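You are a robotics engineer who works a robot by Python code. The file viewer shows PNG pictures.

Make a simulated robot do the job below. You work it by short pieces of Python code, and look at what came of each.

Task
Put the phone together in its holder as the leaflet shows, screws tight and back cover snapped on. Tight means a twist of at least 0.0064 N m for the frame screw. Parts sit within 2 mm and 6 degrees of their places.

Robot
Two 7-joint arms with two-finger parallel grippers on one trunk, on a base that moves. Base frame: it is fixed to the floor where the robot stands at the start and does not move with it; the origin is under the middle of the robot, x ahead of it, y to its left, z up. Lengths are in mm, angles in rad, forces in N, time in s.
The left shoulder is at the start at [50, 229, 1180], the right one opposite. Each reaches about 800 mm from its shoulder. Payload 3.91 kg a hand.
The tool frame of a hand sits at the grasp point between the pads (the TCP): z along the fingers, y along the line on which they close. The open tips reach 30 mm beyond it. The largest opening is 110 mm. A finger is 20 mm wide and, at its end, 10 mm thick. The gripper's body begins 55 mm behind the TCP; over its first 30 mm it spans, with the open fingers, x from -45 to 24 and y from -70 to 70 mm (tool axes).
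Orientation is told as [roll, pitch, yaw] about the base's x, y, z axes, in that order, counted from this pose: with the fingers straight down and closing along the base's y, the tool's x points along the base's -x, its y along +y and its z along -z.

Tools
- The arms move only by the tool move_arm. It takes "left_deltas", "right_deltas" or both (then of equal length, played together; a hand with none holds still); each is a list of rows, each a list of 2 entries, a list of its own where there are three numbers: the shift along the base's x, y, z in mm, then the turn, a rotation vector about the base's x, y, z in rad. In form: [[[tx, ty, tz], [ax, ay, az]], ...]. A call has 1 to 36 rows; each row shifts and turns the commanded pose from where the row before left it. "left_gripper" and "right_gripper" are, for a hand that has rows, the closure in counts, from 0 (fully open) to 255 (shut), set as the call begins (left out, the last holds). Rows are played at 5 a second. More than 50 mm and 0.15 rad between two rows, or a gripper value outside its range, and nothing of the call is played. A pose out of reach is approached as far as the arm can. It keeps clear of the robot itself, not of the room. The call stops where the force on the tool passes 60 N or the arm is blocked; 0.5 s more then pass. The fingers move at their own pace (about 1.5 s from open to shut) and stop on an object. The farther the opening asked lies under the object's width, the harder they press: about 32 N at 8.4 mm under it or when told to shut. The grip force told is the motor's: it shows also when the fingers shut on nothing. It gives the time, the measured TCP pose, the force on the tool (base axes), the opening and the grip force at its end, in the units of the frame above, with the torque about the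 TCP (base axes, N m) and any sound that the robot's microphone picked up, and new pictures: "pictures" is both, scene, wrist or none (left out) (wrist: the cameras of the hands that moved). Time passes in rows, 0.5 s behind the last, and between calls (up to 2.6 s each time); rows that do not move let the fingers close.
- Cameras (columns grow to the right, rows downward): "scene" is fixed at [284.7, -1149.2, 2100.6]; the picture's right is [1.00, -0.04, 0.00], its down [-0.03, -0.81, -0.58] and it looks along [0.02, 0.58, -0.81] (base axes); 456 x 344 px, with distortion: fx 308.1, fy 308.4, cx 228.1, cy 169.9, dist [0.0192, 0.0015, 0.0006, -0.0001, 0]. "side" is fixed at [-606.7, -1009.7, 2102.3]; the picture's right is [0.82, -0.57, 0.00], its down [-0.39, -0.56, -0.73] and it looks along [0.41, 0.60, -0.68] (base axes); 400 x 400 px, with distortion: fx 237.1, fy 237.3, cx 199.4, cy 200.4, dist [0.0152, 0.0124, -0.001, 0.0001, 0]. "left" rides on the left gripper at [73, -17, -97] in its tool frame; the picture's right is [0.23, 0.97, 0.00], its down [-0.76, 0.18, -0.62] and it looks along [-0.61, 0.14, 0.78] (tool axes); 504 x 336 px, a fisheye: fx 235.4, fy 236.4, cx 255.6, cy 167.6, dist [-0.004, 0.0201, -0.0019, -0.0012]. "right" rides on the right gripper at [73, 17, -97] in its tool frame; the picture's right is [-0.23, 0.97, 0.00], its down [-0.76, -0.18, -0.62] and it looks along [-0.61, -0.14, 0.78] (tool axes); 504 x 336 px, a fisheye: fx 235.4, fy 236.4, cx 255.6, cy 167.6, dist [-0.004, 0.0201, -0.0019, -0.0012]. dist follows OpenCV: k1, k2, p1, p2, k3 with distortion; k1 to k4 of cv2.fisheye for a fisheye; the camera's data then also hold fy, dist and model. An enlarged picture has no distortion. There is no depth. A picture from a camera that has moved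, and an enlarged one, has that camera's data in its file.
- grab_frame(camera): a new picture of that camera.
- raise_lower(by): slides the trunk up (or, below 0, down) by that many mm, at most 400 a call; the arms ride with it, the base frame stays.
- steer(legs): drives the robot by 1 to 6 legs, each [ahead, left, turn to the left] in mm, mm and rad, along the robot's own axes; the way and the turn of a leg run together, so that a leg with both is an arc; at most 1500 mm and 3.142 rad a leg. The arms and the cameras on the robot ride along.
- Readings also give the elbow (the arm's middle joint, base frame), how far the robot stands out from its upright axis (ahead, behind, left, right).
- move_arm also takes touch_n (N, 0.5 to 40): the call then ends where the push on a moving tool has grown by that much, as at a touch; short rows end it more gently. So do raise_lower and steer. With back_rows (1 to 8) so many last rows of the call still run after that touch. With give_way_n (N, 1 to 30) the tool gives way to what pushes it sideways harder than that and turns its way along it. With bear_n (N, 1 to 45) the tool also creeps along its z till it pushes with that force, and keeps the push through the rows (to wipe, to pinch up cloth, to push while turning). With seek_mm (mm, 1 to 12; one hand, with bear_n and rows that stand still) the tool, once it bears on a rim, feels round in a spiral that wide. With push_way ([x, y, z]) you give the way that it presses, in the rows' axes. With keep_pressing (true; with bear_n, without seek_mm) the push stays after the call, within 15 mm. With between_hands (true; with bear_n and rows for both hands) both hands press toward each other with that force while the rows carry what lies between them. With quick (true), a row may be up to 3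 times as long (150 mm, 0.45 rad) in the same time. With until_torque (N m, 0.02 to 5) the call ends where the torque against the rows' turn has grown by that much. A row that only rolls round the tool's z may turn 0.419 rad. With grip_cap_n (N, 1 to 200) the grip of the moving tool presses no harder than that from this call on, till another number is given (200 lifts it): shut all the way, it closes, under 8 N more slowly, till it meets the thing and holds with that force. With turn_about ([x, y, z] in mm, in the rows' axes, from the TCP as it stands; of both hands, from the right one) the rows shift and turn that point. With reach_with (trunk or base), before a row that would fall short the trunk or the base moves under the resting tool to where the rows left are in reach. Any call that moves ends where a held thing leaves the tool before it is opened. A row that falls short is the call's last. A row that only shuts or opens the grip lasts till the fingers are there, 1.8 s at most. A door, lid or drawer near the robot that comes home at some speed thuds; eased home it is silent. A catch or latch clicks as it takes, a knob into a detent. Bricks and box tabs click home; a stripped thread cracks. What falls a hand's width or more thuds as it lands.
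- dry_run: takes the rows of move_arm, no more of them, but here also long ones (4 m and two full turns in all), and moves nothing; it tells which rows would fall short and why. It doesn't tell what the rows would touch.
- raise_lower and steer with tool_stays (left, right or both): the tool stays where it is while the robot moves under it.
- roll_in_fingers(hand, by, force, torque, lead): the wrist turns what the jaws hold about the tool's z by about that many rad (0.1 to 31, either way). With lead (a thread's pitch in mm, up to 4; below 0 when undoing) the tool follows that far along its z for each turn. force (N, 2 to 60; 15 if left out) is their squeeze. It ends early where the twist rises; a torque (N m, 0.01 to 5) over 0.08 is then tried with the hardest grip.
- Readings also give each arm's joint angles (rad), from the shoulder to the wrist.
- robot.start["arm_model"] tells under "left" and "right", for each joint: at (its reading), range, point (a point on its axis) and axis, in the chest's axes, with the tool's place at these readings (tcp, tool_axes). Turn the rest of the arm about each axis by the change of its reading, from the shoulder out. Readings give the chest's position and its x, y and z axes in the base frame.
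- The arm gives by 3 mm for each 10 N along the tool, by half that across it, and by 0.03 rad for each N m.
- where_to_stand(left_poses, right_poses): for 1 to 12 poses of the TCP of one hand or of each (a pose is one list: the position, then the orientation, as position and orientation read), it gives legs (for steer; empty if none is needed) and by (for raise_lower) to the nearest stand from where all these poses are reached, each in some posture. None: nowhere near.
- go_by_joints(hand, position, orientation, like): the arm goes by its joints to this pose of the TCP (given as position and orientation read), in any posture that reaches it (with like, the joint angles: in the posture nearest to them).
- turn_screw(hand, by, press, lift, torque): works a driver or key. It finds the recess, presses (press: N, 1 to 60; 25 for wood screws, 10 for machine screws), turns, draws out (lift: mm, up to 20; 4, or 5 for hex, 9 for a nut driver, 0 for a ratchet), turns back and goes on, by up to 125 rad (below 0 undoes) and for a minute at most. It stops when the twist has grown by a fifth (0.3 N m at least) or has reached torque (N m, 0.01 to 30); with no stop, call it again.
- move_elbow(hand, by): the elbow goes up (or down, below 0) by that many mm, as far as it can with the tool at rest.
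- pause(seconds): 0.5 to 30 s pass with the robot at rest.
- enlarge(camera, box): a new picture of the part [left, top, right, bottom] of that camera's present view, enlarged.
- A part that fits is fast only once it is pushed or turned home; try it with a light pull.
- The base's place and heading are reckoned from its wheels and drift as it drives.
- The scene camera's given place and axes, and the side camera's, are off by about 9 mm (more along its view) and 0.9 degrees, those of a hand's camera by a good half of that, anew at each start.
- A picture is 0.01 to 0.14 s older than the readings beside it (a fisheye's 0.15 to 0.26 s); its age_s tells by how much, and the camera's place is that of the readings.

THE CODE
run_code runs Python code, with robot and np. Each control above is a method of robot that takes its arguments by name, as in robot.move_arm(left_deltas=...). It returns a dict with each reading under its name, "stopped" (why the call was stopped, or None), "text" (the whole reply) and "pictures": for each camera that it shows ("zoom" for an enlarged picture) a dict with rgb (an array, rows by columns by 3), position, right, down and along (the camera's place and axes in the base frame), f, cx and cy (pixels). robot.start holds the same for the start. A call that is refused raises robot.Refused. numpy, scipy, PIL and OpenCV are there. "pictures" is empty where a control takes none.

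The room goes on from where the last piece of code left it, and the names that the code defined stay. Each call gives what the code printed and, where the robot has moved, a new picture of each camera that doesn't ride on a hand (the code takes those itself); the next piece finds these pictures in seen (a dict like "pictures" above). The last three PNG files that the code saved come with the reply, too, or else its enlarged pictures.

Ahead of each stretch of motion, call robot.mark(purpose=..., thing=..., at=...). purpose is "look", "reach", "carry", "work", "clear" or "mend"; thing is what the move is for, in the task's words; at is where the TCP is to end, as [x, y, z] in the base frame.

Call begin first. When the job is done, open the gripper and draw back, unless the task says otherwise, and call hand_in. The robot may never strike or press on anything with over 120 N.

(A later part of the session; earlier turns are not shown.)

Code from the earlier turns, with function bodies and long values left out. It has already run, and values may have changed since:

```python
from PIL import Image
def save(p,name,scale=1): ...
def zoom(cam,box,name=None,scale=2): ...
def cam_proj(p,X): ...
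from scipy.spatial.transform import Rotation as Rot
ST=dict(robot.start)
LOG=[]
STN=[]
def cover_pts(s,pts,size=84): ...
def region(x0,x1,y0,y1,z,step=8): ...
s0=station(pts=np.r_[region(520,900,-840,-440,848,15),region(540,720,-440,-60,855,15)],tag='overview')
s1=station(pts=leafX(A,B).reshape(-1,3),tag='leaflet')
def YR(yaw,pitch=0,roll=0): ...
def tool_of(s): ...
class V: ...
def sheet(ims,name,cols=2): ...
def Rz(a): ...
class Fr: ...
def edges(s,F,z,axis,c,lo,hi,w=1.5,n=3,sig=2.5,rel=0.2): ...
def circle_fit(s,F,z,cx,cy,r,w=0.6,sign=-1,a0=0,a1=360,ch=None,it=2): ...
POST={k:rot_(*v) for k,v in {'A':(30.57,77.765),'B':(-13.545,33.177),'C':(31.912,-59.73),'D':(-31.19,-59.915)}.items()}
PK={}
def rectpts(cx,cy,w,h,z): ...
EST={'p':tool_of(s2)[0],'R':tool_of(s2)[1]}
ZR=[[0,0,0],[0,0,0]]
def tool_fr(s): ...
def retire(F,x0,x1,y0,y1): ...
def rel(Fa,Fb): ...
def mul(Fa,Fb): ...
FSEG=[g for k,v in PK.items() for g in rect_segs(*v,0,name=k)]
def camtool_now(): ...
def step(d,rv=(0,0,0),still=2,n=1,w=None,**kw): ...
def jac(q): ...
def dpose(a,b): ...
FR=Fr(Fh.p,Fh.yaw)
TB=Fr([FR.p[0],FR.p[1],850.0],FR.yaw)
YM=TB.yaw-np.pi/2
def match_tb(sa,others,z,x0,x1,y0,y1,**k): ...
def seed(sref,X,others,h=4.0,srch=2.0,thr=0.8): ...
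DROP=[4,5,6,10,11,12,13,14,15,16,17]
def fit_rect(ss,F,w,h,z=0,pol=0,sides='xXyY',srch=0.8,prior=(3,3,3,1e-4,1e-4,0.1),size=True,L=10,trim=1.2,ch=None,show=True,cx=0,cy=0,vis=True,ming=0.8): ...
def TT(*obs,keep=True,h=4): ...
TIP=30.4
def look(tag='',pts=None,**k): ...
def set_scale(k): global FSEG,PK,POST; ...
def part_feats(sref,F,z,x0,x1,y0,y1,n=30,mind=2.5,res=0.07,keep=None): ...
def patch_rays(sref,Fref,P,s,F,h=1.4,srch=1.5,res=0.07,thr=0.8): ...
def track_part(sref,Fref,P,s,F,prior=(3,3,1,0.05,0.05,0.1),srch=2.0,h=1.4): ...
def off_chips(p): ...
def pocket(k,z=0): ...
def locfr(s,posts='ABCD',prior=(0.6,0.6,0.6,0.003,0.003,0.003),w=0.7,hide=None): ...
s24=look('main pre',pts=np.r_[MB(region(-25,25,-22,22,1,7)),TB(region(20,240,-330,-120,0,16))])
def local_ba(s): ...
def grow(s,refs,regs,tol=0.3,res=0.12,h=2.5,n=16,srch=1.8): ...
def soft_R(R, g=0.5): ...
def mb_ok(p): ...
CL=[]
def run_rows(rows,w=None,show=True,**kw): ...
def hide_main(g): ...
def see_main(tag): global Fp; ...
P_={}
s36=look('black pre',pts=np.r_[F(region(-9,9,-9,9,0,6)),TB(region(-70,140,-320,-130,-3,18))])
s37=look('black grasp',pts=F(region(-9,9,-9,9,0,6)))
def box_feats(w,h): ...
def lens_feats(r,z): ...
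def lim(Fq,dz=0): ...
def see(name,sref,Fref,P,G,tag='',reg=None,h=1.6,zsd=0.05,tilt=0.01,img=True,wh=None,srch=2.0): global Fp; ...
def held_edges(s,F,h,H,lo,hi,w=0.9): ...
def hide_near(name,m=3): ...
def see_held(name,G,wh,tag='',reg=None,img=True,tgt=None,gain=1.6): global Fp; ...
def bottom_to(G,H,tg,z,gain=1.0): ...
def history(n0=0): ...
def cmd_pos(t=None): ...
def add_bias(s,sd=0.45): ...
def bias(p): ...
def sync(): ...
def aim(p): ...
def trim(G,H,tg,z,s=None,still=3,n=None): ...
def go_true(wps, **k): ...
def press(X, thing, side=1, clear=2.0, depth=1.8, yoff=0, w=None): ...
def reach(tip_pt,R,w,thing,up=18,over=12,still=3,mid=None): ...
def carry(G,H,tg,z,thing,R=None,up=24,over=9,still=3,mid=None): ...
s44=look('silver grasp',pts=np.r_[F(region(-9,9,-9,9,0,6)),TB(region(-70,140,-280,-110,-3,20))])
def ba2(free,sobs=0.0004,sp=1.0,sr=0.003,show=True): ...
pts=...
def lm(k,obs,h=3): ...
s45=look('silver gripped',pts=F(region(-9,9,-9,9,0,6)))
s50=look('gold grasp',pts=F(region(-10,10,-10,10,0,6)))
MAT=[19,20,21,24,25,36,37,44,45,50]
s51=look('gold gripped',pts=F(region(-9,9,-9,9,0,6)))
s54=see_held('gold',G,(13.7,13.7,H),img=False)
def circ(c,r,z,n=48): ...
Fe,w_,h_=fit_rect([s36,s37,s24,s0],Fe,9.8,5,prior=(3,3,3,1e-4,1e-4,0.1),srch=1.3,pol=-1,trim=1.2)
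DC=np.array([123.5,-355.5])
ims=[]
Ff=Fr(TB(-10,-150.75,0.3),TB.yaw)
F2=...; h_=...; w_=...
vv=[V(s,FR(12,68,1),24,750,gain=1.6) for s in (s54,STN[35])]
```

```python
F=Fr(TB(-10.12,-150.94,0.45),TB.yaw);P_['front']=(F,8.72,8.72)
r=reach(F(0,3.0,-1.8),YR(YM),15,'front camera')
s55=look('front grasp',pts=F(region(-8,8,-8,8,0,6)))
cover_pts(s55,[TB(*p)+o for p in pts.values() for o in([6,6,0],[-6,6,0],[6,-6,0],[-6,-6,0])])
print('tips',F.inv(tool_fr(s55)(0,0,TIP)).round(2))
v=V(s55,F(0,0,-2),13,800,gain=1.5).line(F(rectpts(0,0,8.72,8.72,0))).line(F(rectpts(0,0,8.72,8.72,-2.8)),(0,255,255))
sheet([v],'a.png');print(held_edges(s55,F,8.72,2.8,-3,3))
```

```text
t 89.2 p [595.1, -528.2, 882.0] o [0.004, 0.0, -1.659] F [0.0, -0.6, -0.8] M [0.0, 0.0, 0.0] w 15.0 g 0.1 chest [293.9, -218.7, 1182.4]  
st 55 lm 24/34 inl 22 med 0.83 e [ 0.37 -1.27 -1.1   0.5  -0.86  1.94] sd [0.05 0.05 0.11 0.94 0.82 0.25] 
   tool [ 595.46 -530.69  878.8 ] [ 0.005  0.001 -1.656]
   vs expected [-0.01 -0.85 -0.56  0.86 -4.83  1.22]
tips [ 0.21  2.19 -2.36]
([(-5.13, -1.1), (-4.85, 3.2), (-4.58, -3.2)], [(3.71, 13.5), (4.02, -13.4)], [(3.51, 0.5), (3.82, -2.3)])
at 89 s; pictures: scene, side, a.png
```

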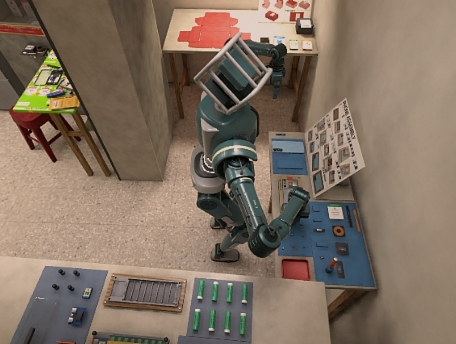

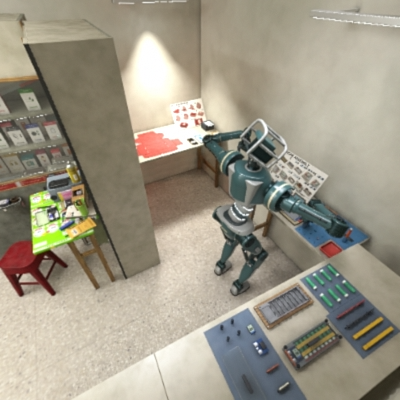

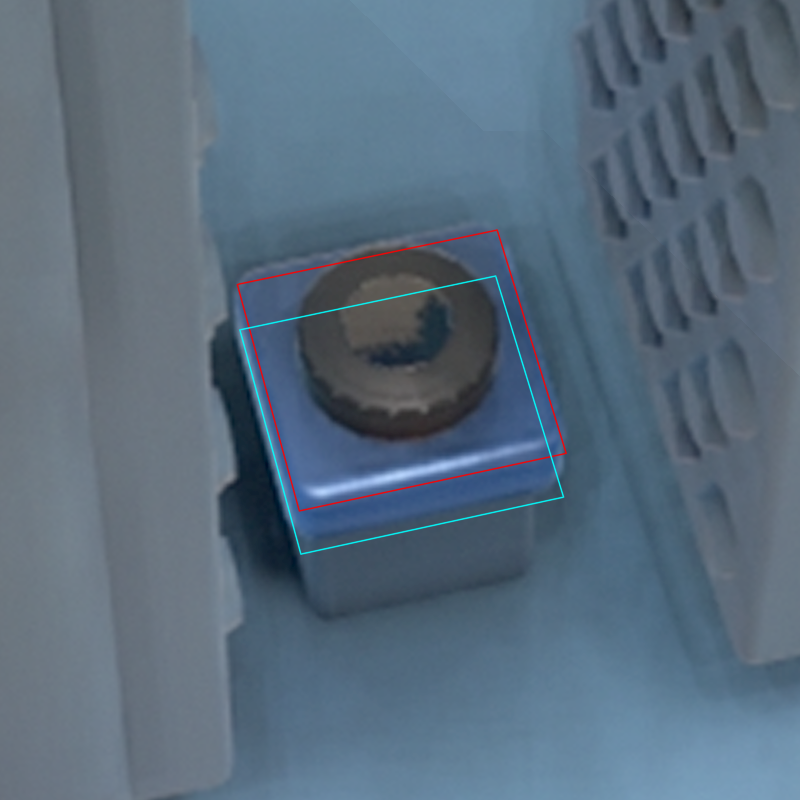

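```python
for s in (s55,s50,s51,s44,s45,s36):
    print(s['id'],'matY',edges(s,F,-9.55,1,3.49 if s['id']>45 else -3.49,-2.5,2.5,1.2),'matX',edges(s,F,-9.55,0,3.49,-2.5,2.5,1.2))
print(ba2(MAT+[51,55],sp=2,sr=0.004))
print(held_edges(s55,F,8.72,2.8,-3,3))
```

```text
55 matY [(3.11, -0.7), (3.41, 1.8), (3.78, 0.7)] matX [(3.75, -8.1)]
50 matY [(2.98, -0.6), (3.33, 2.3), (3.71, 1.5)] matX [(2.62, -0.3), (3.58, -1.3), (4.23, 1.0)]
51 matY [(3.02, -0.6), (3.39, 2.2), (3.78, 1.4)] matX [(3.14, -0.6), (3.54, -1.2), (4.16, 1.0)]
44 matY [(-4.02, -0.7), (-3.52, -0.5), (-2.65, -0.3)] matX [(2.8, -0.4), (3.57, -0.9), (4.41, 1.4)]
45 matY [(-4.1, -0.4), (-3.8, -0.5), (-3.64, -0.5)] matX [(3.09, -0.5), (3.58, -1.0), (4.39, 1.4)]
36 matY [(-4.61, -1.6), (-4.0, -1.5), (-2.84, 4.0)] matX [(3.46, -1.0), (3.88, 1.2), (4.56, 1.1)]
  st 19 n 34 med 0.33 moved [-0.01 -0.01 -0.03]
  st 20 n 29 med 0.25 moved [-0.   -0.01 -0.02]
  st 21 n 25 med 0.24 moved [ 0.   -0.01 -0.02]
  st 24 n 39 med 0.4 moved [-0.01 -0.01  0.  ]
  st 25 n 27 med 0.33 moved [-0.01 -0.01  0.  ]
  st 36 n 27 med 0.24 moved [-0.01 -0.02 -0.03]
  st 37 n 22 med 0.22 moved [-0.01 -0.01 -0.03]
  st 44 n 25 med 0.49 moved [-0.02 -0.01 -0.02]
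  st 45 n 23 med 0.52 moved [-0.02 -0.01 -0.02]
  st 50 n 22 med 0.46 moved [-0.04 -0.06 -0.14]
  st 51 n 23 med 0.55 moved [ 0.01 -0.07 -0.1 ]
  st 55 n 22 med 0.6 moved [ 0.05 -0.13 -0.09]
0
([(-5.17, -1.1), (-4.89, 3.2), (-4.62, -3.2)], [(3.66, 13.5), (3.97, -13.3)], [(3.77, -2.3)])
at 89 s; pictures: none, as the robot has not moved
```

```python
Fs=Fr(TB(35.45,-150.75,-3.1),TB.yaw)
cover_pts(s55,Fs(region(-9,9,-9,9,-3,6)));cover_pts(s55,TB(region(26,44,-215,-197,-6,6)))
Fs2=Fr(TB(35.55,-206.2,-3.1),TB.yaw)
vv=[V(s55,f(0,0,-3),11,500,gain=1.5).line(f(rectpts(0,0,w,w,0))).line(f(rectpts(0,0,w,w,-6)),(0,255,255)) for f,w in((Fs,10.96),(Fs2,9.4))]
vv.append(V(s55,F(0,0,-4),11,500,gain=1.5).line(F(rectpts(0,0,7,7,-3.55))).line(F(rectpts(0,0,7,7,-9.55)),(0,255,255)))
sheet(vv,'a.png',3)
```

```text
at 89 s; pictures: a.png
```

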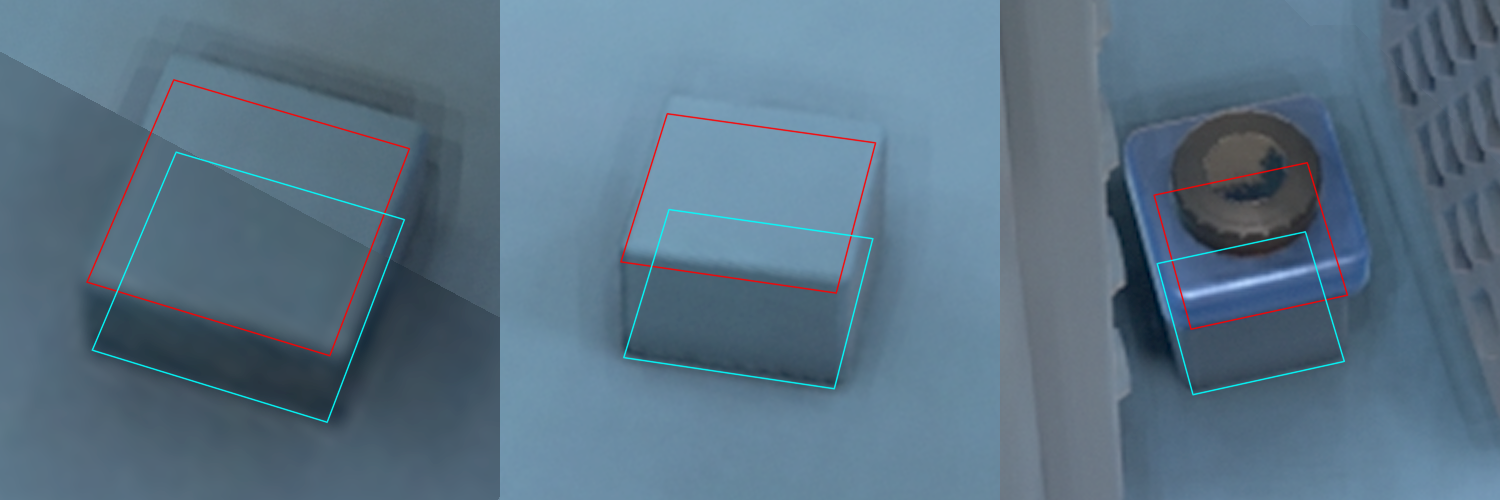

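```python
EST['p'],EST['R']=tool_of(s55);add_bias(s55)
F=Fr(TB(-10.0,-151.15,1.0),TB.yaw);retire(F,-7,7,-7,7)
r=step([0,0,1.05],still=0)
r=run_rows([ZR]*2,w=7.0)
s56=look('front gripped',pts=F(region(-8,8,-8,8,0,6)))
G0=rel(tool_fr(s56),F);G0.p[1]=-0.1
Fp=mul(tool_fr(s56),G0);H=2.9
v=V(s56,F(0,0,-1),11,800,gain=1.5).line(Fp(rectpts(0,0,8.8,8.8,0))).line(Fp(rectpts(0,0,8.8,8.8,-H)),(0,255,255))
sheet([v],'a.png');print(G0)
print(held_edges(s56,Fp,8.8,H,-3.5,0),edges(s56,Fp,0,0,-4.4,-3,3))
```

```text
t 89.8 p [595.0, -528.5, 882.0] o [0.005, 0.0, -1.659] F [0.5, 1.7, -0.6] M [-0.02, 0.0, 0.06] w 15.0 g 0.1 chest [294.0, -218.6, 1182.4]  
t 90.6 p [595.1, -528.5, 882.0] o [0.005, 0.0, -1.659] F [0.6, 0.1, -0.4] M [-0.01, 0.03, 0.0] w 8.8 g 4.2 chest [293.9, -218.7, 1182.4]  
st 56 lm 24/33 inl 22 med 0.82 e [ 0.14 -1.74 -0.81  0.65 -2.07  3.9 ] sd [0.05 0.05 0.1  0.87 0.75 0.25] 
   tool [ 594.78 -530.68  880.46] [ 0.006  0.002 -1.656]
   vs expected [-0.73  0.14  0.71 -0.32 -0.47 -0.27]
Fr([-2.37 -0.1  29.15], yaw 1.5718, up [0.002 0.006])
([(-4.73, 1.8), (-4.46, -4.2), (-4.05, -0.8)], [(3.85, 7.4), (4.15, -5.3)], [(3.59, 0.5), (3.92, -2.3)]) [(-5.63, -2.8), (-5.22, 1.3), (-4.28, -4.9)]
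at 91 s; pictures: scene, side, a.png
```

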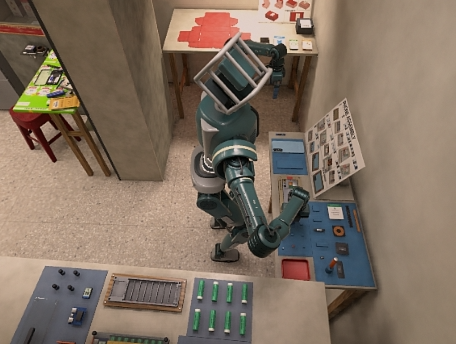

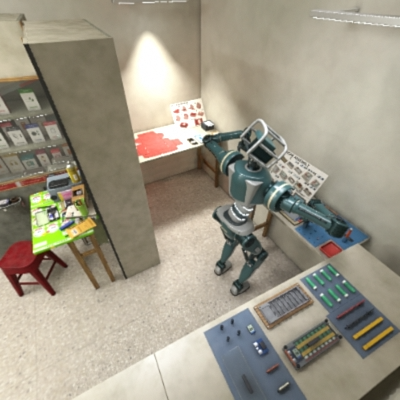

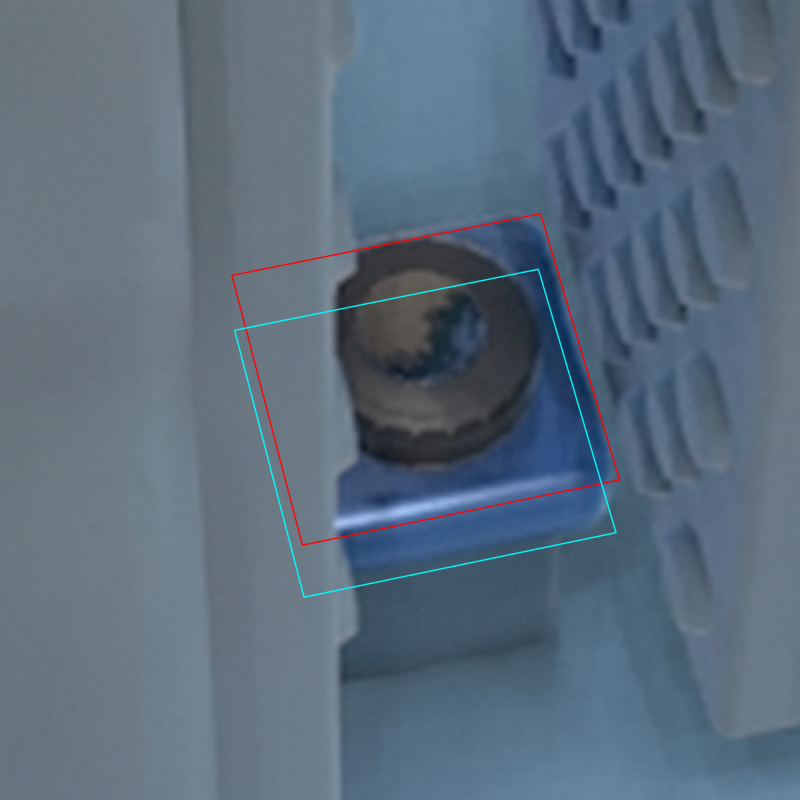

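```python
G=G0;G.p[0]-=0.25;G.R=Rz(np.pi/2)@np.diag([1,-1,-1]) if False else G.R
add_bias(s56);sync();tg=pocket('front')
r=carry(G,H,tg,2.1,'front camera')
s57=see_held('front',G,(8.8,8.8,H));add_bias(s57)
print(held_edges(s57,Fp,8.8,H,-3.5,0))
```

```text
t 93.6 p [625.1, -303.7, 891.5] o [0.006, 0.003, -1.658] F [0.2, 0.8, -0.5] M [0.01, 0.0, 0.01] w 8.8 g 4.3 chest [294.0, -218.6, 1182.3]  
st 57 lm 18/20 inl 16 med 0.61 e [ 0.84 -0.01 -0.92 -0.8   0.95  2.28] sd [0.07 0.06 0.06 1.54 0.92 0.59] 
   tool [ 625.   -304.88  889.97] [ 0.003  0.003 -1.659]
   vs expected [ 1.06  0.09 -0.74  1.06  2.83 -2.98]
  n 1 1 med res 0.005 out 0 sd [0.12 0.17 0.27] [1.2 1.2 1.4] dsize []
  frame fix Fr([-0.03  0.02 -0.04], yaw 0.0000, up [-0.  0.])
PART vs place Fr([0.99 0.19 4.3 ], yaw -0.0033, up [ 0.003 -0.001]) bottom [0.98 0.19 1.4 ] tips [1.1  2.81 3.06]
([(-4.94, 2.7), (-4.47, 6.2), (-4.17, -3.9)], [(4.16, 2.9), (4.69, -2.1)], [(4.38, -1.8), (5.2, 3.5)])
at 94 s; pictures: scene, side, b.png
```

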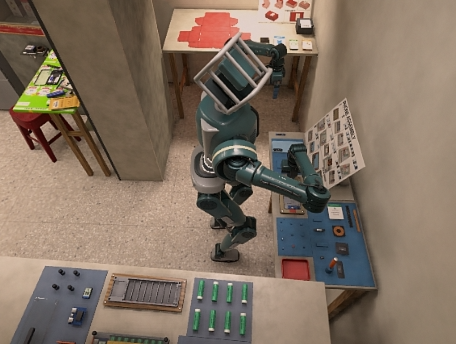

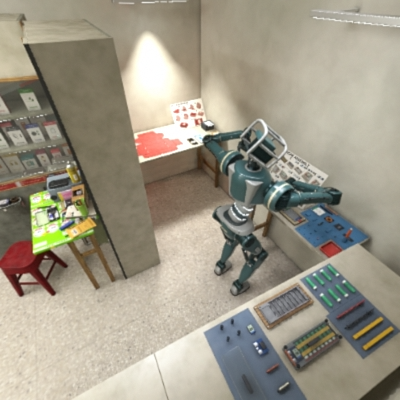

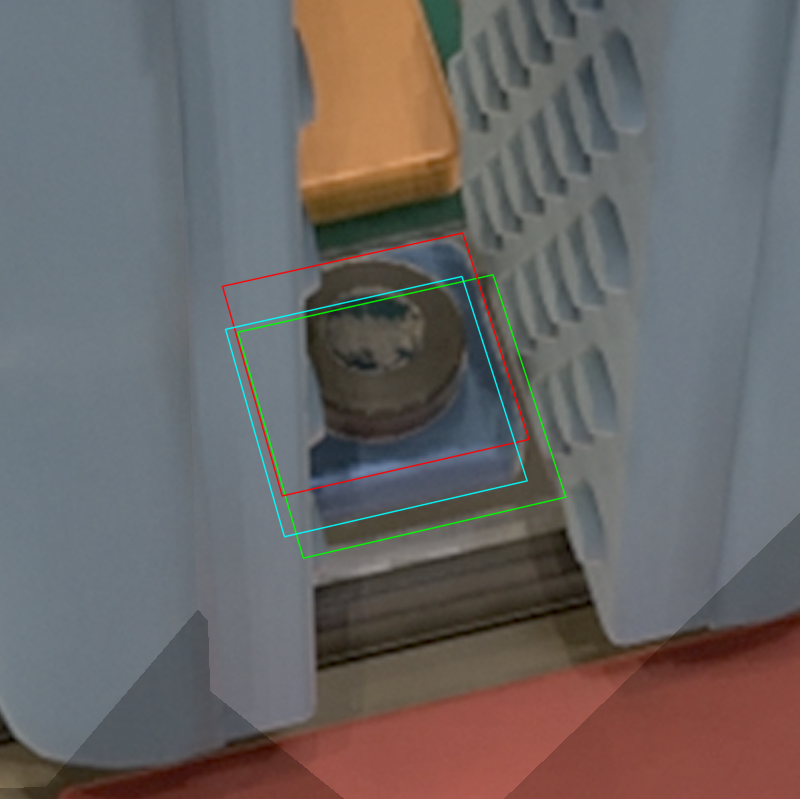

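```python
cx,cy,w,h=PK['front']
for s in (s57,s54,STN[35]): print(s['id'],edges(s,FR,0,1,cy+h/2,cx-3.5,cx+2,1.0),cy+h/2, 'ear',edges(s,FR,0,0,PK['ear'][0]+PK['ear'][2]/2,72,79,1.0),edges(s,FR,0,1,cy+h/2,19,24,1.0))
print([(g['name'],g['side']) for g in FSEG if g['name'] in('ear','front')], set(g['name'] for g in FSEG))
v=V(s57,FR(0,72,1),42,1200,gain=1.6)
for k in('ear','front','main','gold'): v.line(FR(rectpts(*PK[k],0)),(0,255,0))
v.line(FR(circ(POST['A'],2.77,3.5)))
sheet([v],'a.png')
```

```text
57 [(80.1, 3.3), (80.82, 2.2), (81.15, 1.2)] 80.28014471408686 ear [(24.21, -1.7), (24.48, 7.6)] [(79.76, -1.9), (80.09, 5.9), (80.38, -1.2)]
54 [(79.89, -2.2), (80.23, 6.8)] 80.28014471408686 ear [(24.13, -7.3), (24.49, 11.1)] [(79.89, -0.7), (80.23, 3.7)]
35 [(80.22, 1.7), (81.03, 1.1)] 80.28014471408686 ear [(23.56, -0.7), (24.45, 3.1)] [(80.24, 3.6), (80.6, 1.2), (81.03, 1.1)]
[('front', 'x'), ('front', 'x'), ('front', 'X'), ('front', 'X'), ('front', 'y'), ('front', 'y'), ('front', 'Y'), ('front', 'Y'), ('ear', 'x'), ('ear', 'x'), ('ear', 'X'), ('ear', 'X'), ('ear', 'y'), ('ear', 'y'), ('ear', 'Y'), ('ear', 'Y')] {'ear', 'spk', 'main', 'front', 'silver', 'motor', 'sub', 'gold', 'black', 'batt'}
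at 94 s; pictures: a.png
```

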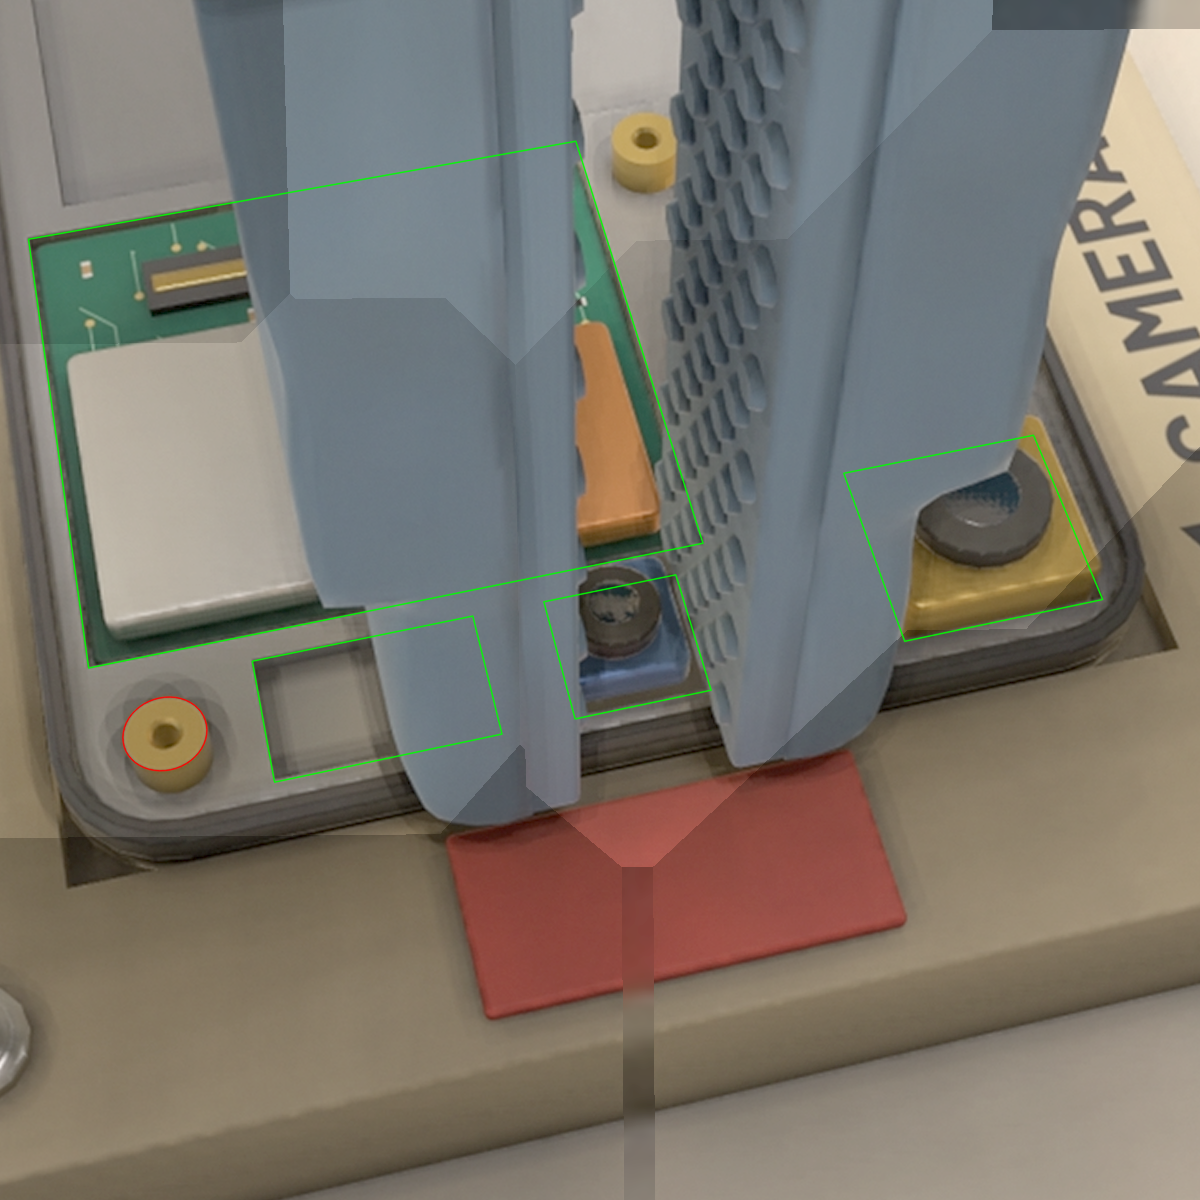

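```python
r=step([-1.0,0,-1.1],[-0.012,0,0],still=3)
s58=see_held('front',G,(8.8,8.8,H));add_bias(s58)
print(held_edges(s58,Fp,8.8,H,-3.5,0),edges(s58,FR,0,1,cy+h/2,19,24,1.0))
```

```text
t 94.5 p [624.7, -305.8, 890.8] o [0.005, -0.004, -1.658] F [-0.1, 0.9, 0.6] M [-0.01, 0.03, -0.03] w 8.8 g 4.2 chest [294.0, -218.6, 1182.3]  
st 58 lm 18/20 inl 16 med 0.64 e [-0.23  0.46 -0.79 -1.21  2.09  2.66] sd [0.07 0.06 0.06 1.51 0.91 0.6 ] 
   tool [ 623.96 -304.12  888.96] [ 0.004 -0.006 -1.658]
   vs expected [-0.07  0.78  0.05  3.37  0.    0.97]
  n 0 1 med res 0.000 out 0 sd [0.12 0.18 0.27] [1.2 1.2 1.4] dsize []
  frame fix Fr([-0.03  0.02 -0.01], yaw 0.0000, up [0. 0.])
PART vs place Fr([-0.08  0.61  3.28], yaw -0.0024, up [0.002 0.008]) bottom [-0.09  0.58  0.38] tips [0.03 3.22 2.02]
([(-4.72, -1.5), (-4.45, 3.1), (-4.18, -3.8)], [(4.14, 2.7), (4.67, -2.3), (5.21, -1.0)], [(3.63, -1.0), (4.02, -1.2), (4.82, 1.1)]) [(79.77, -1.9), (80.09, 5.8)]
at 95 s; pictures: scene, side, b.png
```

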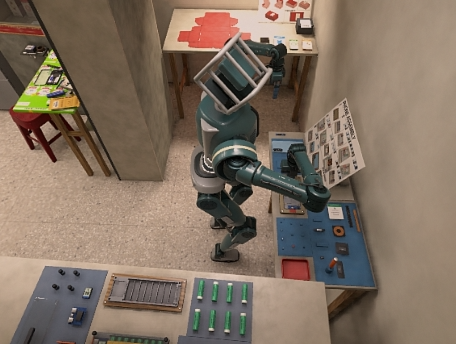

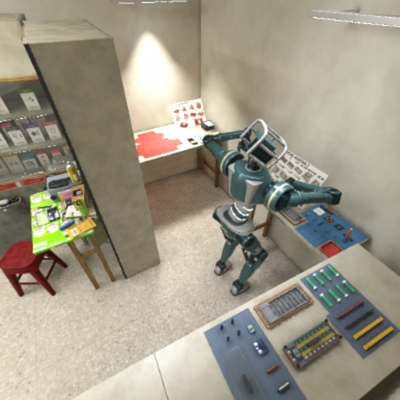

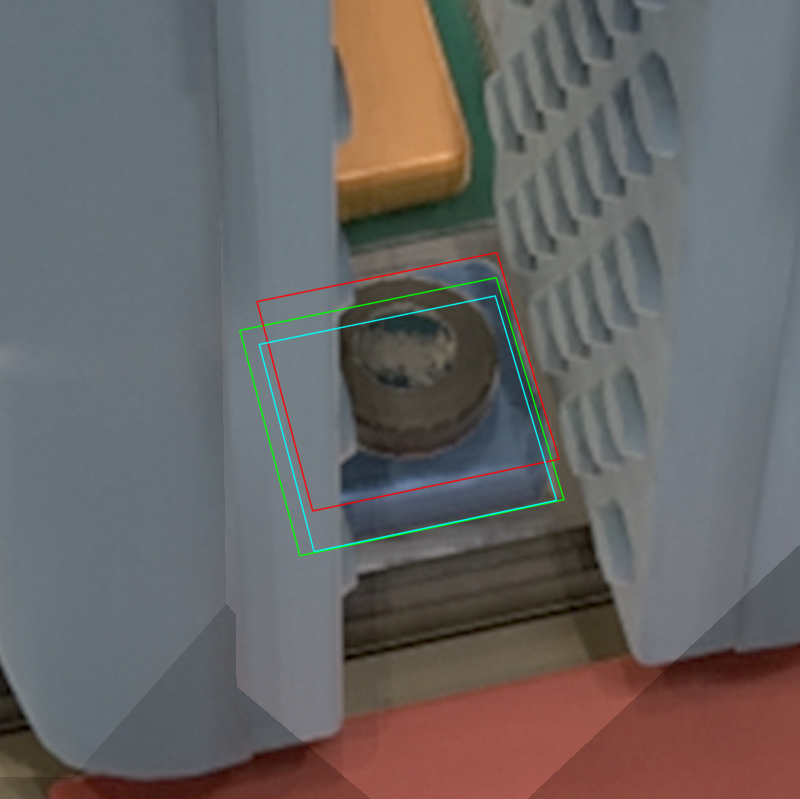

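```python
prev=None
Rc=np.eye(3)
for k,call in enumerate(CL):
    t=call['t'];ss=[s for s in STN if s['full']['t']==t and s['cam']=='right']
    for d,v in call['rows']: Rc=Rot.from_rotvec(v).as_matrix()@Rc
    if not ss or t<25: continue
    L=[l for l in LOG if l['time_s']==t][-1]
    p,R=tool_of(ss[-1]);c=cmd_pos(t)
    if prev is not None and np.linalg.norm(c-prev[0])<8:
        print(ss[-1]['id'],'cmd',c.round(2),'dcmd',(c-prev[0]).round(2),'dtrue',(p-prev[1]).round(2),'drc',(Rot.from_matrix(Rc@prev[2].T).as_rotvec()*1e3).round(0),'drt',(Rot.from_matrix(R@prev[3].T).as_rotvec()*1e3).round(0),'dq',((np.array(L['right_joint angles'])-prev[4])*1e3).round(0),'F',np.round(np.linalg.norm(L['right_force']),0))
    else: print(ss[-1]['id'],'cmd',c.round(2),'true-cmd',(p-c).round(2))
    prev=(c,p,Rc,R,np.array(L['right_joint angles']))
```

```text
30 cmd [ 635.41 -327.01  889.77] true-cmd [ 0.21  0.61 -0.07]
31 cmd [ 637.   -327.15  888.57] dcmd [ 1.59 -0.14 -1.2 ] dtrue [ 1.01 -1.13 -2.06] drc [0. 0. 0.] drt [1. 1. 0.] dq [-4.  1. -2. -6. -4. -2. -6.] F 2.0
32 cmd [ 637.4  -327.18  889.67] dcmd [ 0.4  -0.03  1.1 ] dtrue [1.12 0.48 0.66] drc [0. 0. 0.] drt [-1.  1. -0.] dq [ 0. -1.  2. -1.  4.  0. -1.] F 1.0
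33 cmd [ 636.63 -329.12  889.67] dcmd [-0.77 -1.94  0.  ] dtrue [-1.02 -0.83  1.06] drc [0. 0. 0.] drt [ 0. -3.  2.] dq [ 4.  3.  0.  5. -2.  2.  0.] F 2.0
34 cmd [ 636.93 -329.15  887.97] dcmd [ 0.3  -0.03 -1.7 ] dtrue [ 0.1  -0.55 -1.75] drc [0. 0. 0.] drt [-0.  0.  1.] dq [-4.  2. -2.  0. -3. -4. -2.] F 1.0
35 cmd [ 636.93 -329.15  891.97] dcmd [0. 0. 4.] dtrue [ 0.25 -0.41  3.48] drc [0. 0. 0.] drt [ 1. -0. -2.] dq [6. 3. 5. 3. 8. 6. 0.] F 1.0
36 cmd [ 631.7  -641.87  886.97] true-cmd [ 1.42 -2.9  -0.36]
37 cmd [ 630.11 -638.84  880.64] dcmd [-1.59  3.03 -6.33] dtrue [-2.05  3.75 -7.42] drc [0. 0. 0.] drt [-2.  0. -0.] dq [-15.  -7. -11.   7. -16. -23.  17.] F 1.0
38 cmd [ 594.65 -332.66  892.65] true-cmd [ 0.71  3.13 -2.43]
39 cmd [ 594.7  -336.28  891.04] dcmd [ 0.05 -3.62 -1.61] dtrue [-1.03 -5.8  -0.21] drc [0. 0. 0.] drt [ 2. -0.  1.] dq [  1.  24.  -4.  14.  -5.  -2. -11.] F 2.0
40 cmd [ 595.6  -333.89  889.52] dcmd [ 0.9   2.39 -1.52] dtrue [ 1.45  1.8  -0.93] drc [0. 0. 0.] drt [ 0. -1. -1.] dq [-3. -8.  2. -9.  0.  0.  0.] F 1.0
41 cmd [ 595.42 -333.76  888.44] dcmd [-0.18  0.13 -1.08] dtrue [-1.22  0.12 -1.09] drc [0. 0. 0.] drt [1. 0. 0.] dq [-2.  0. -4.  2. -5. -1.  4.] F 0.0
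42 cmd [ 595.92 -333.51  888.44] dcmd [0.5  0.25 0.  ] dtrue [ 1.33 -0.16  0.01] drc [ 9. 11. -0.] drt [7. 9. 0.] dq [ -2.   8.   6.  -5.  12.  -9. -18.] F 1.0
43 cmd [ 595.92 -333.51  888.44] dcmd [0. 0. 0.] dtrue [-0.01 -0.14  0.05] drc [0. 0. 0.] drt [ 1. -1. -0.] dq [ 0.  0. -2.  0.  0.  0.  0.] F 0.0
44 cmd [ 635.4  -588.05  881.37] true-cmd [ 1.36 -1.64 -1.67]
45 cmd [ 635.4  -588.05  881.37] dcmd [0. 0. 0.] dtrue [ 0.85 -0.15  0.4 ] drc [0. 0. 0.] drt [ 0. -1. -0.] dq [ 0.  0.  2. -2.  0.  0. -2.] F 1.0
46 cmd [ 596.51 -323.23  891.74] true-cmd [ 0.15  0.89 -0.52]
47 cmd [ 596.41 -323.45  889.63] dcmd [-0.1  -0.22 -2.11] dtrue [ 0.03  0.07 -1.98] drc [0. 0. 0.] drt [-1. -1.  1.] dq [-5. -1. -2. -2. -5. -1.  0.] F 1.0
48 cmd [ 596.41 -323.45  889.63] dcmd [0. 0. 0.] dtrue [-0.28  0.29 -0.2 ] drc [-14.   9.  -0.] drt [-15.   8.  -0.] dq [  1. -11.   0.  -9.  12.  10.   0.] F 1.0
49 cmd [ 596.41 -323.45  889.63] dcmd [0. 0. 0.] dtrue [-0.03  0.04  0.08] drc [0. 0. 0.] drt [ 0. -0.  1.] dq [0. 0. 0. 0. 0. 0. 0.] F 1.0
50 cmd [ 639.46 -533.01  881.6 ] true-cmd [ 0.42 -0.73 -1.37]
51 cmd [ 640.16 -533.01  881.6 ] dcmd [0.7 0.  0. ] dtrue [ 0.98 -0.07  0.12] drc [0. 0. 0.] drt [-0. -0. -0.] dq [ 0. -2.  0. -5.  2.  0. -2.] F 1.0
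52 cmd [ 597.81 -306.39  891.44] true-cmd [-0.61  1.03 -0.44]
53 cmd [ 597.81 -306.39  889.34] dcmd [ 0.   0.  -2.1] dtrue [ 0.62 -0.02 -2.11] drc [  0. -15.  -0.] drt [ -0. -10.   1.] dq [ -3.  -1.  -5.   0. -14.  -2.   5.] F 1.0
54 cmd [ 597.81 -306.39  889.34] dcmd [0. 0. 0.] dtrue [ 0.03 -0.06 -0.1 ] drc [0. 0. 0.] drt [-1.  0.  0.] dq [0. 0. 0. 0. 0. 0. 0.] F 1.0
55 cmd [ 594.75 -529.12  880.46] true-cmd [ 0.76 -1.7  -1.76]
56 cmd [ 594.75 -529.12  881.51] dcmd [0.   0.   1.05] dtrue [-0.73  0.14  1.76] drc [0. 0. 0.] drt [-0. -0. -0.] dq [3. 5. 3. 6. 4. 6. 0.] F 1.0
57 cmd [ 624.   -305.72  891.24] true-cmd [ 1.03  0.82 -1.23]
58 cmd [ 623.   -305.72  890.14] dcmd [-1.   0.  -1.1] dtrue [-1.03  0.76 -1.04] drc [-12.  -0.   0.] drt [-9. -0.  1.] dq [ 0. -8. -2. -2. -2.  7.  7.] F 1.0
at 95 s; pictures: none, as the robot has not moved
```

```python
Q=np.array([l['right_joint angles'] for l in LOG if 'right_joint angles' in l]);print(Q.shape)
for j in range(7):
    q=np.unique(Q[:,j]);st=np.arange(0.0011,0.006,0.0000002);sc=np.abs(np.exp(2j*np.pi*q[None]/st[:,None]).mean(1));i=sc.argmax();print(j,len(q),round(st[i],6),sc[i].round(2))
P=np.array([l['right_position'] for l in LOG if 'right_position' in l])
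for j in range(3):
    q=np.unique(P[:,j]);st=np.arange(0.3,2,0.0001);sc=np.abs(np.exp(2j*np.pi*q[None]/st[:,None]).mean(1));i=sc.argmax();print(j,len(q),round(st[i],4),sc[i].round(2))
X=np.array([tool_of(s)[0] for s in STN if s['cam']=='right' and s['id'] not in DROP and s['id']>=26 and TB.inv(tool_of(s)[0])[1]>0])
for j in range(3):
    q=X[:,j];st=np.arange(0.6,1.6,0.0005);sc=np.abs(np.exp(2j*np.pi*q[None]/st[:,None]).mean(1));i=sc.argmax();print(j,len(q),round(st[i],4),sc[i].round(2))
print(X.round(2))
```

```text
(71, 7)
0 39 0.001746 0.53
1 43 0.002341 0.54
2 35 0.00174 0.55
3 49 0.002342 0.52
4 41 0.002344 0.57
5 35 0.001745 0.53
6 45 0.002341 0.57
0 57 1.9054 0.34
1 61 1.1462 0.33
2 48 0.3546 0.31
0 25 1.1795 0.46
1 25 1.412 0.53
2 25 1.072 0.54
[[ 636.06 -327.94  894.36]
 [ 637.13 -326.53  888.01]
 [ 636.85 -326.43  888.07]
 [ 635.63 -326.47  887.7 ]
 [ 635.62 -326.4   889.7 ]
 [ 636.63 -327.53  887.64]
 [ 637.75 -327.05  888.3 ]
 [ 636.73 -327.88  889.36]
 [ 636.82 -328.43  887.61]
 [ 637.07 -328.84  891.09]
 [ 595.35 -329.53  890.22]
 [ 594.33 -335.33  890.01]
 [ 595.78 -333.53  889.08]
 [ 594.56 -333.42  887.99]
 [ 595.88 -333.58  887.99]
 [ 595.87 -333.72  888.04]
 [ 596.66 -322.34  891.21]
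 [ 596.69 -322.27  889.23]
 [ 596.41 -321.98  889.03]
 [ 596.38 -321.94  889.11]
 [ 597.2  -305.36  891.  ]
 [ 597.82 -305.38  888.89]
 [ 597.85 -305.44  888.79]
 [ 625.03 -304.91  890.01]
 [ 624.   -304.15  888.97]]
at 95 s; pictures: none, as the robot has not moved
```

```python
def nudge(d,dz=0,still=3,F_=None,L=221.,**k):
    # shift the tips by d (table axes) by turning about the wrist centre
    d=(F_ or FR).R@np.array([d[0],d[1],0.]);a=EST['R'][:,2];d=d-a*(d@a);rv=np.cross(a,d)/L
    return step(np.cross(rv,a*190)+[0,0,dz],rv,still=still,**k)
r=nudge([0.05,-0.7])
s59=see_held('front',G,(8.8,8.8,H))
print(edges(s59,FR,0,1,cy+h/2,19,24,1.0),(np.array(LOG[-1]['right_joint angles'])-LOG[-2]['right_joint angles']).round(3))
```

```text
t 95.4 p [622.4, -304.4, 890.3] o [0.006, -0.015, -1.658] F [0.3, 0.6, -0.1] M [-0.02, 0.0, -0.01] w 8.8 g 3.8 chest [293.9, -218.6, 1182.3]  
st 59 lm 17/19 inl 16 med 0.55 e [ 1.12  1.25  0.47 -2.2   0.55  2.46] sd [0.07 0.06 0.06 1.56 0.9  0.61] 
   tool [ 622.97 -303.81  888.96] [ 0.004 -0.015 -1.658]
   vs expected [-1.01  0.94 -0.01 -6.    0.57 -0.61]
  n 2 1 med res 0.011 out 0 sd [0.06 0.17 0.27] [1.2 1.2 0.9] dsize []
  frame fix Fr([ 0.08 -0.14 -0.06], yaw 0.0013, up [0. 0.])
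PART vs place Fr([-1.11  0.73  3.37], yaw -0.0043, up [0.002 0.017]) bottom [-1.12  0.68  0.47] tips [-1.    3.33  2.09]
[(79.84, -1.8), (80.18, 5.7), (80.46, -1.2)] [ 0.    -0.007 -0.002  0.     0.002  0.008  0.007]
at 95 s; pictures: scene, side, b.png
```

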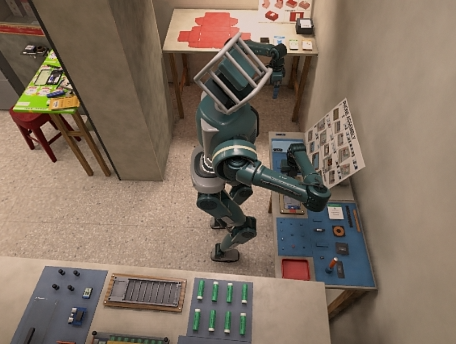

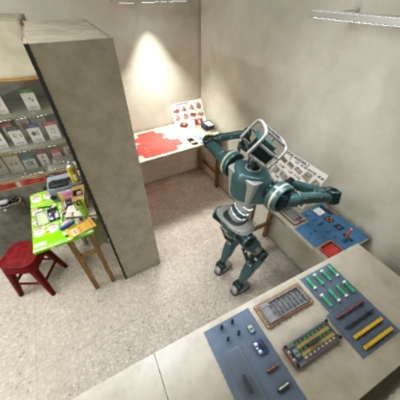

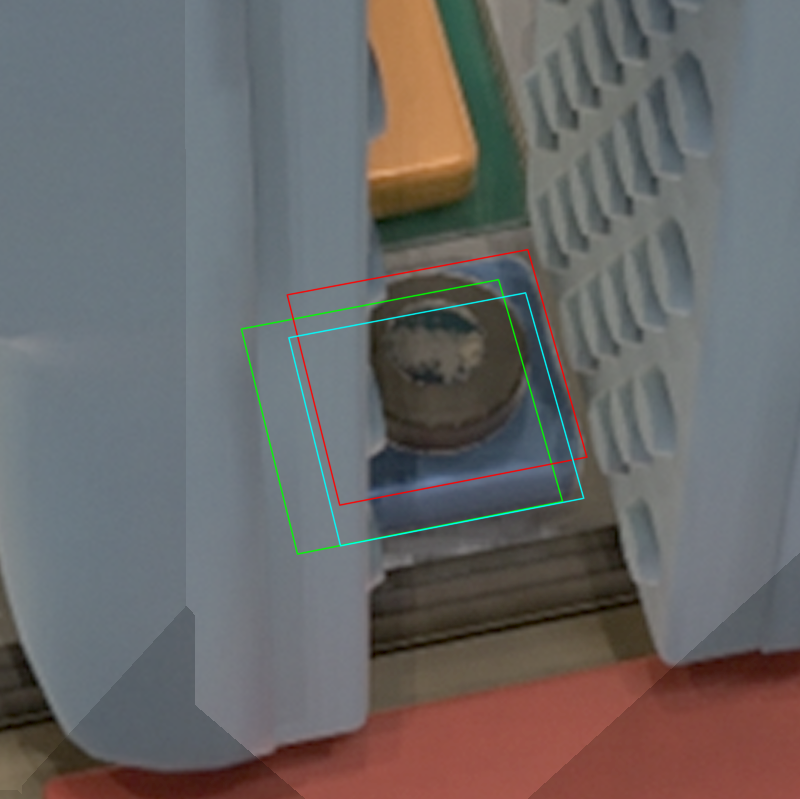

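```python
print(cmd_pos())
r=step([0.45,-0.8,0],still=3)
s60=see_held('front',G,(8.8,8.8,H));add_bias(s60)
print(edges(s60,FR,0,1,cy+h/2,19,24,1.0),(np.array(LOG[-1]['right_joint angles'])-LOG[-2]['right_joint angles']).round(3))
```

```text
[ 622.996 -306.325  890.145]
t 96.3 p [623.2, -305.9, 890.0] o [0.006, -0.015, -1.656] F [0.0, 0.2, -0.5] M [-0.03, 0.0, 0.02] w 8.8 g 4.6 chest [293.9, -218.7, 1182.3]  
st 60 lm 17/21 inl 16 med 0.59 e [ 0.21  2.43  0.08 -0.36  0.3   2.02] sd [0.07 0.06 0.06 1.55 0.9  0.6 ] 
   tool [ 624.03 -304.76  889.04] [ 0.004 -0.015 -1.658]
   vs expected [ 0.59 -0.29  0.   -0.54  0.36  2.1 ]
  n 1 1 med res 0.004 out 0 sd [0.12 0.18 0.27] [1.2 1.2 1.4] dsize []
  frame fix Fr([-0.01 -0.01 -0.02], yaw -0.0000, up [-0.  0.])
PART vs place Fr([ 0.02 -0.27  3.4 ], yaw -0.0022, up [0.002 0.017]) bottom [ 0.01 -0.32  0.5 ] tips [0.12 2.33 2.11]
[(79.75, -1.7), (80.09, 5.5)] [ 0.002  0.003  0.    -0.002  0.002 -0.001 -0.005]
at 96 s; pictures: scene, side, b.png
```

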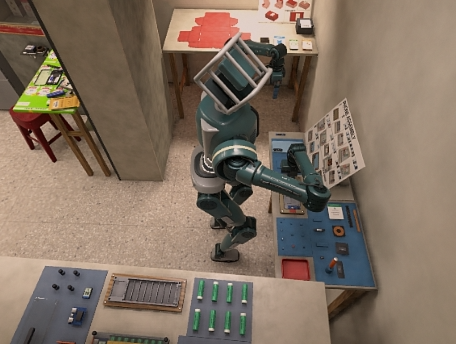

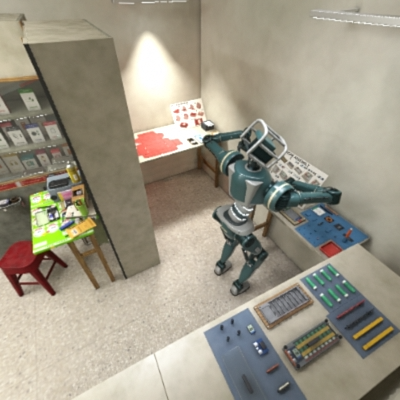

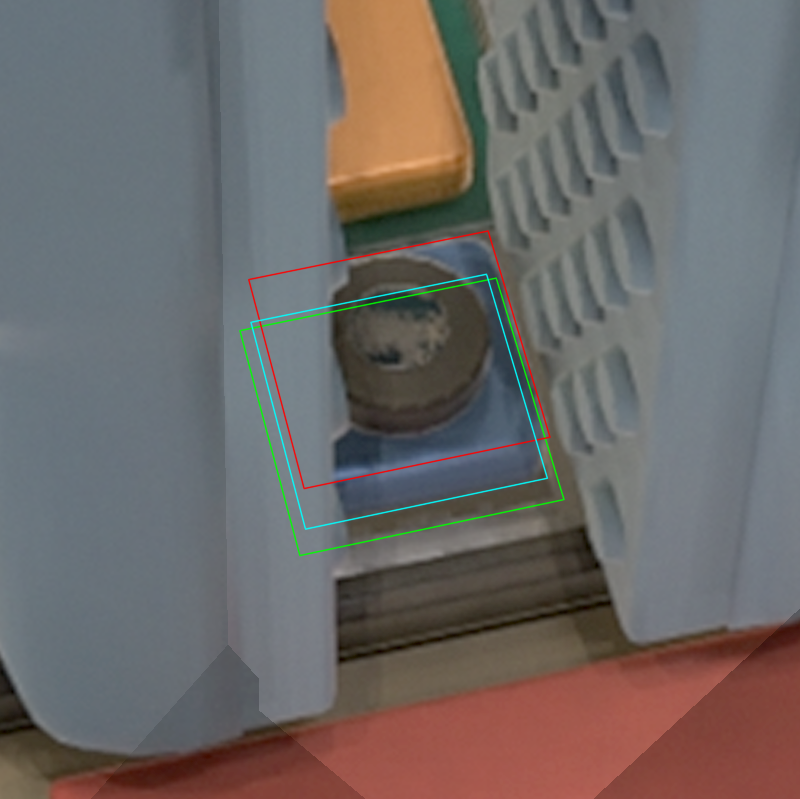

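```python
robot.mark(purpose='clear',thing='front camera',at=EST['p'].round(1).tolist())
r=run_rows([ZR]*2,w=14.5)
s61=see_held('front',G,(8.8,8.8,H),img=False)
Fq=Fr(tg(0,0,H-1.2),tg.yaw)
v=V(s61,tg(0,0,1),12,800,gain=1.6).line(FR(rectpts(*PK['front'],0)),(0,255,0)).line(Fq(rectpts(0,0,8.8,8.8,0)))
sheet([v],'b.png');print(held_edges(s61,Fq,8.8,1.7,-3,0),edges(s61,Fq,0,0,-4.4,-3,3))
```

```text
t 97.1 p [623.2, -306.0, 890.0] o [0.006, -0.015, -1.656] F [0.6, 1.3, -0.1] M [0.02, 0.01, -0.01] w 14.9 g 0.1 chest [293.9, -218.7, 1182.3]  
st 61 lm 16/20 inl 15 med 0.59 e [ 0.26  2.34  0.1  -0.33  0.3   2.  ] sd [0.07 0.07 0.07 1.56 0.94 0.61] 
   tool [ 624.08 -304.85  889.05] [ 0.004 -0.015 -1.658]
   vs expected [ 0.04 -0.1  -0.   -0.01 -0.1  -0.11]
  n 1 2 med res 0.006 out 0 sd [0.07 0.12 0.15] [1.2 1.2 1. ] dsize []
  frame fix Fr([ 0.09 -0.03  0.12], yaw 0.0013, up [0. 0.])
PART vs place Fr([ 0.07 -0.34  3.3 ], yaw -0.0036, up [0.002 0.017]) bottom [ 0.06 -0.39  0.4 ] tips [0.18 2.26 2.02]
([(-4.46, 2.0), (-4.2, -3.3), (-3.83, -1.2)], [(4.08, 3.4), (4.63, -3.8)], [(3.67, -3.9), (4.71, 5.8)]) [(-5.09, -1.5), (-4.18, -2.6), (-3.21, -1.3)]
at 97 s; pictures: scene, side, t.png, b.png
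```

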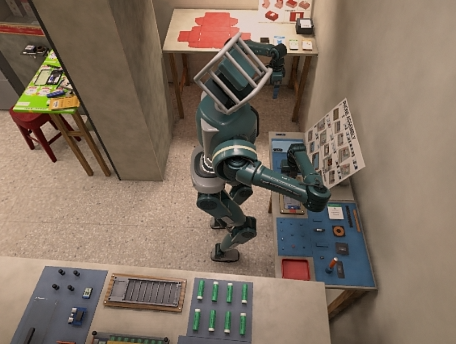

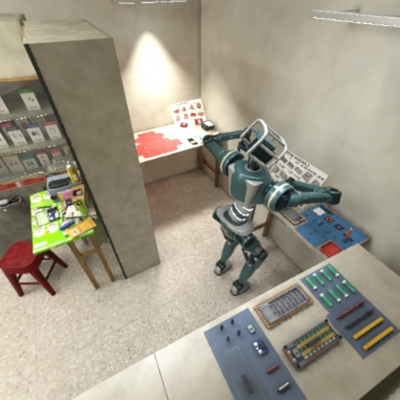

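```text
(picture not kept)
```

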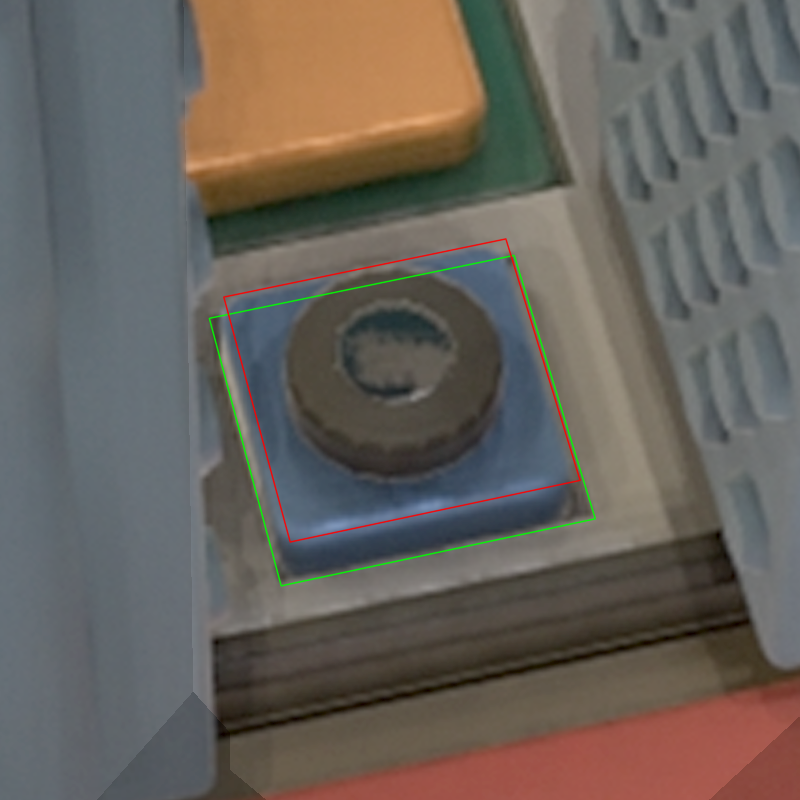

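```python
r=press(tg(-1.5,0,2.9),'front camera',side=-1,yoff=-2.5)
# heights of the main board's cans, from stored views
for ss in ([s54,STN[35]],[s57,STN[35],s54]):
    Fc,w_,h_=fit_rect(ss,Fr(FR(23.4,54.7,1.8),FR.yaw),21.6,23.6,sides='XY',prior=(3,3,3,1e-4,1e-4,1e-4),size=False,srch=1.2);print(FR.inv(Fc.p),w_,h_)
sheet([V(s,FR(20,60,1),22,700,gain=1.5).line(Fc(rectpts(0,0,w_,h_,0))) for s in (s54,STN[35])],'a.png')
```

```text
t 98.2 p [634.5, -305.2, 891.4] o [0.006, -0.015, -1.657] F [0.7, -0.7, 3.9] M [-0.02, 0.02, 0.02] w 14.7 g 0.0 chest [293.8, -218.7, 1182.5]  ['heard: snap']
  n 6 0 med res 0.002 out 0 sd [0.12 0.2  0.36] [0.1 0.1 0.1] dsize []
[23.3   54.089  0.839] 21.6 23.6
  n 8 0 med res 0.028 out 0 sd [0.05 0.12 0.21] [0.1 0.1 0.1] dsize []
[23.11  54.376  1.359] 21.6 23.6
at 98 s; pictures: scene, side, a.png
```

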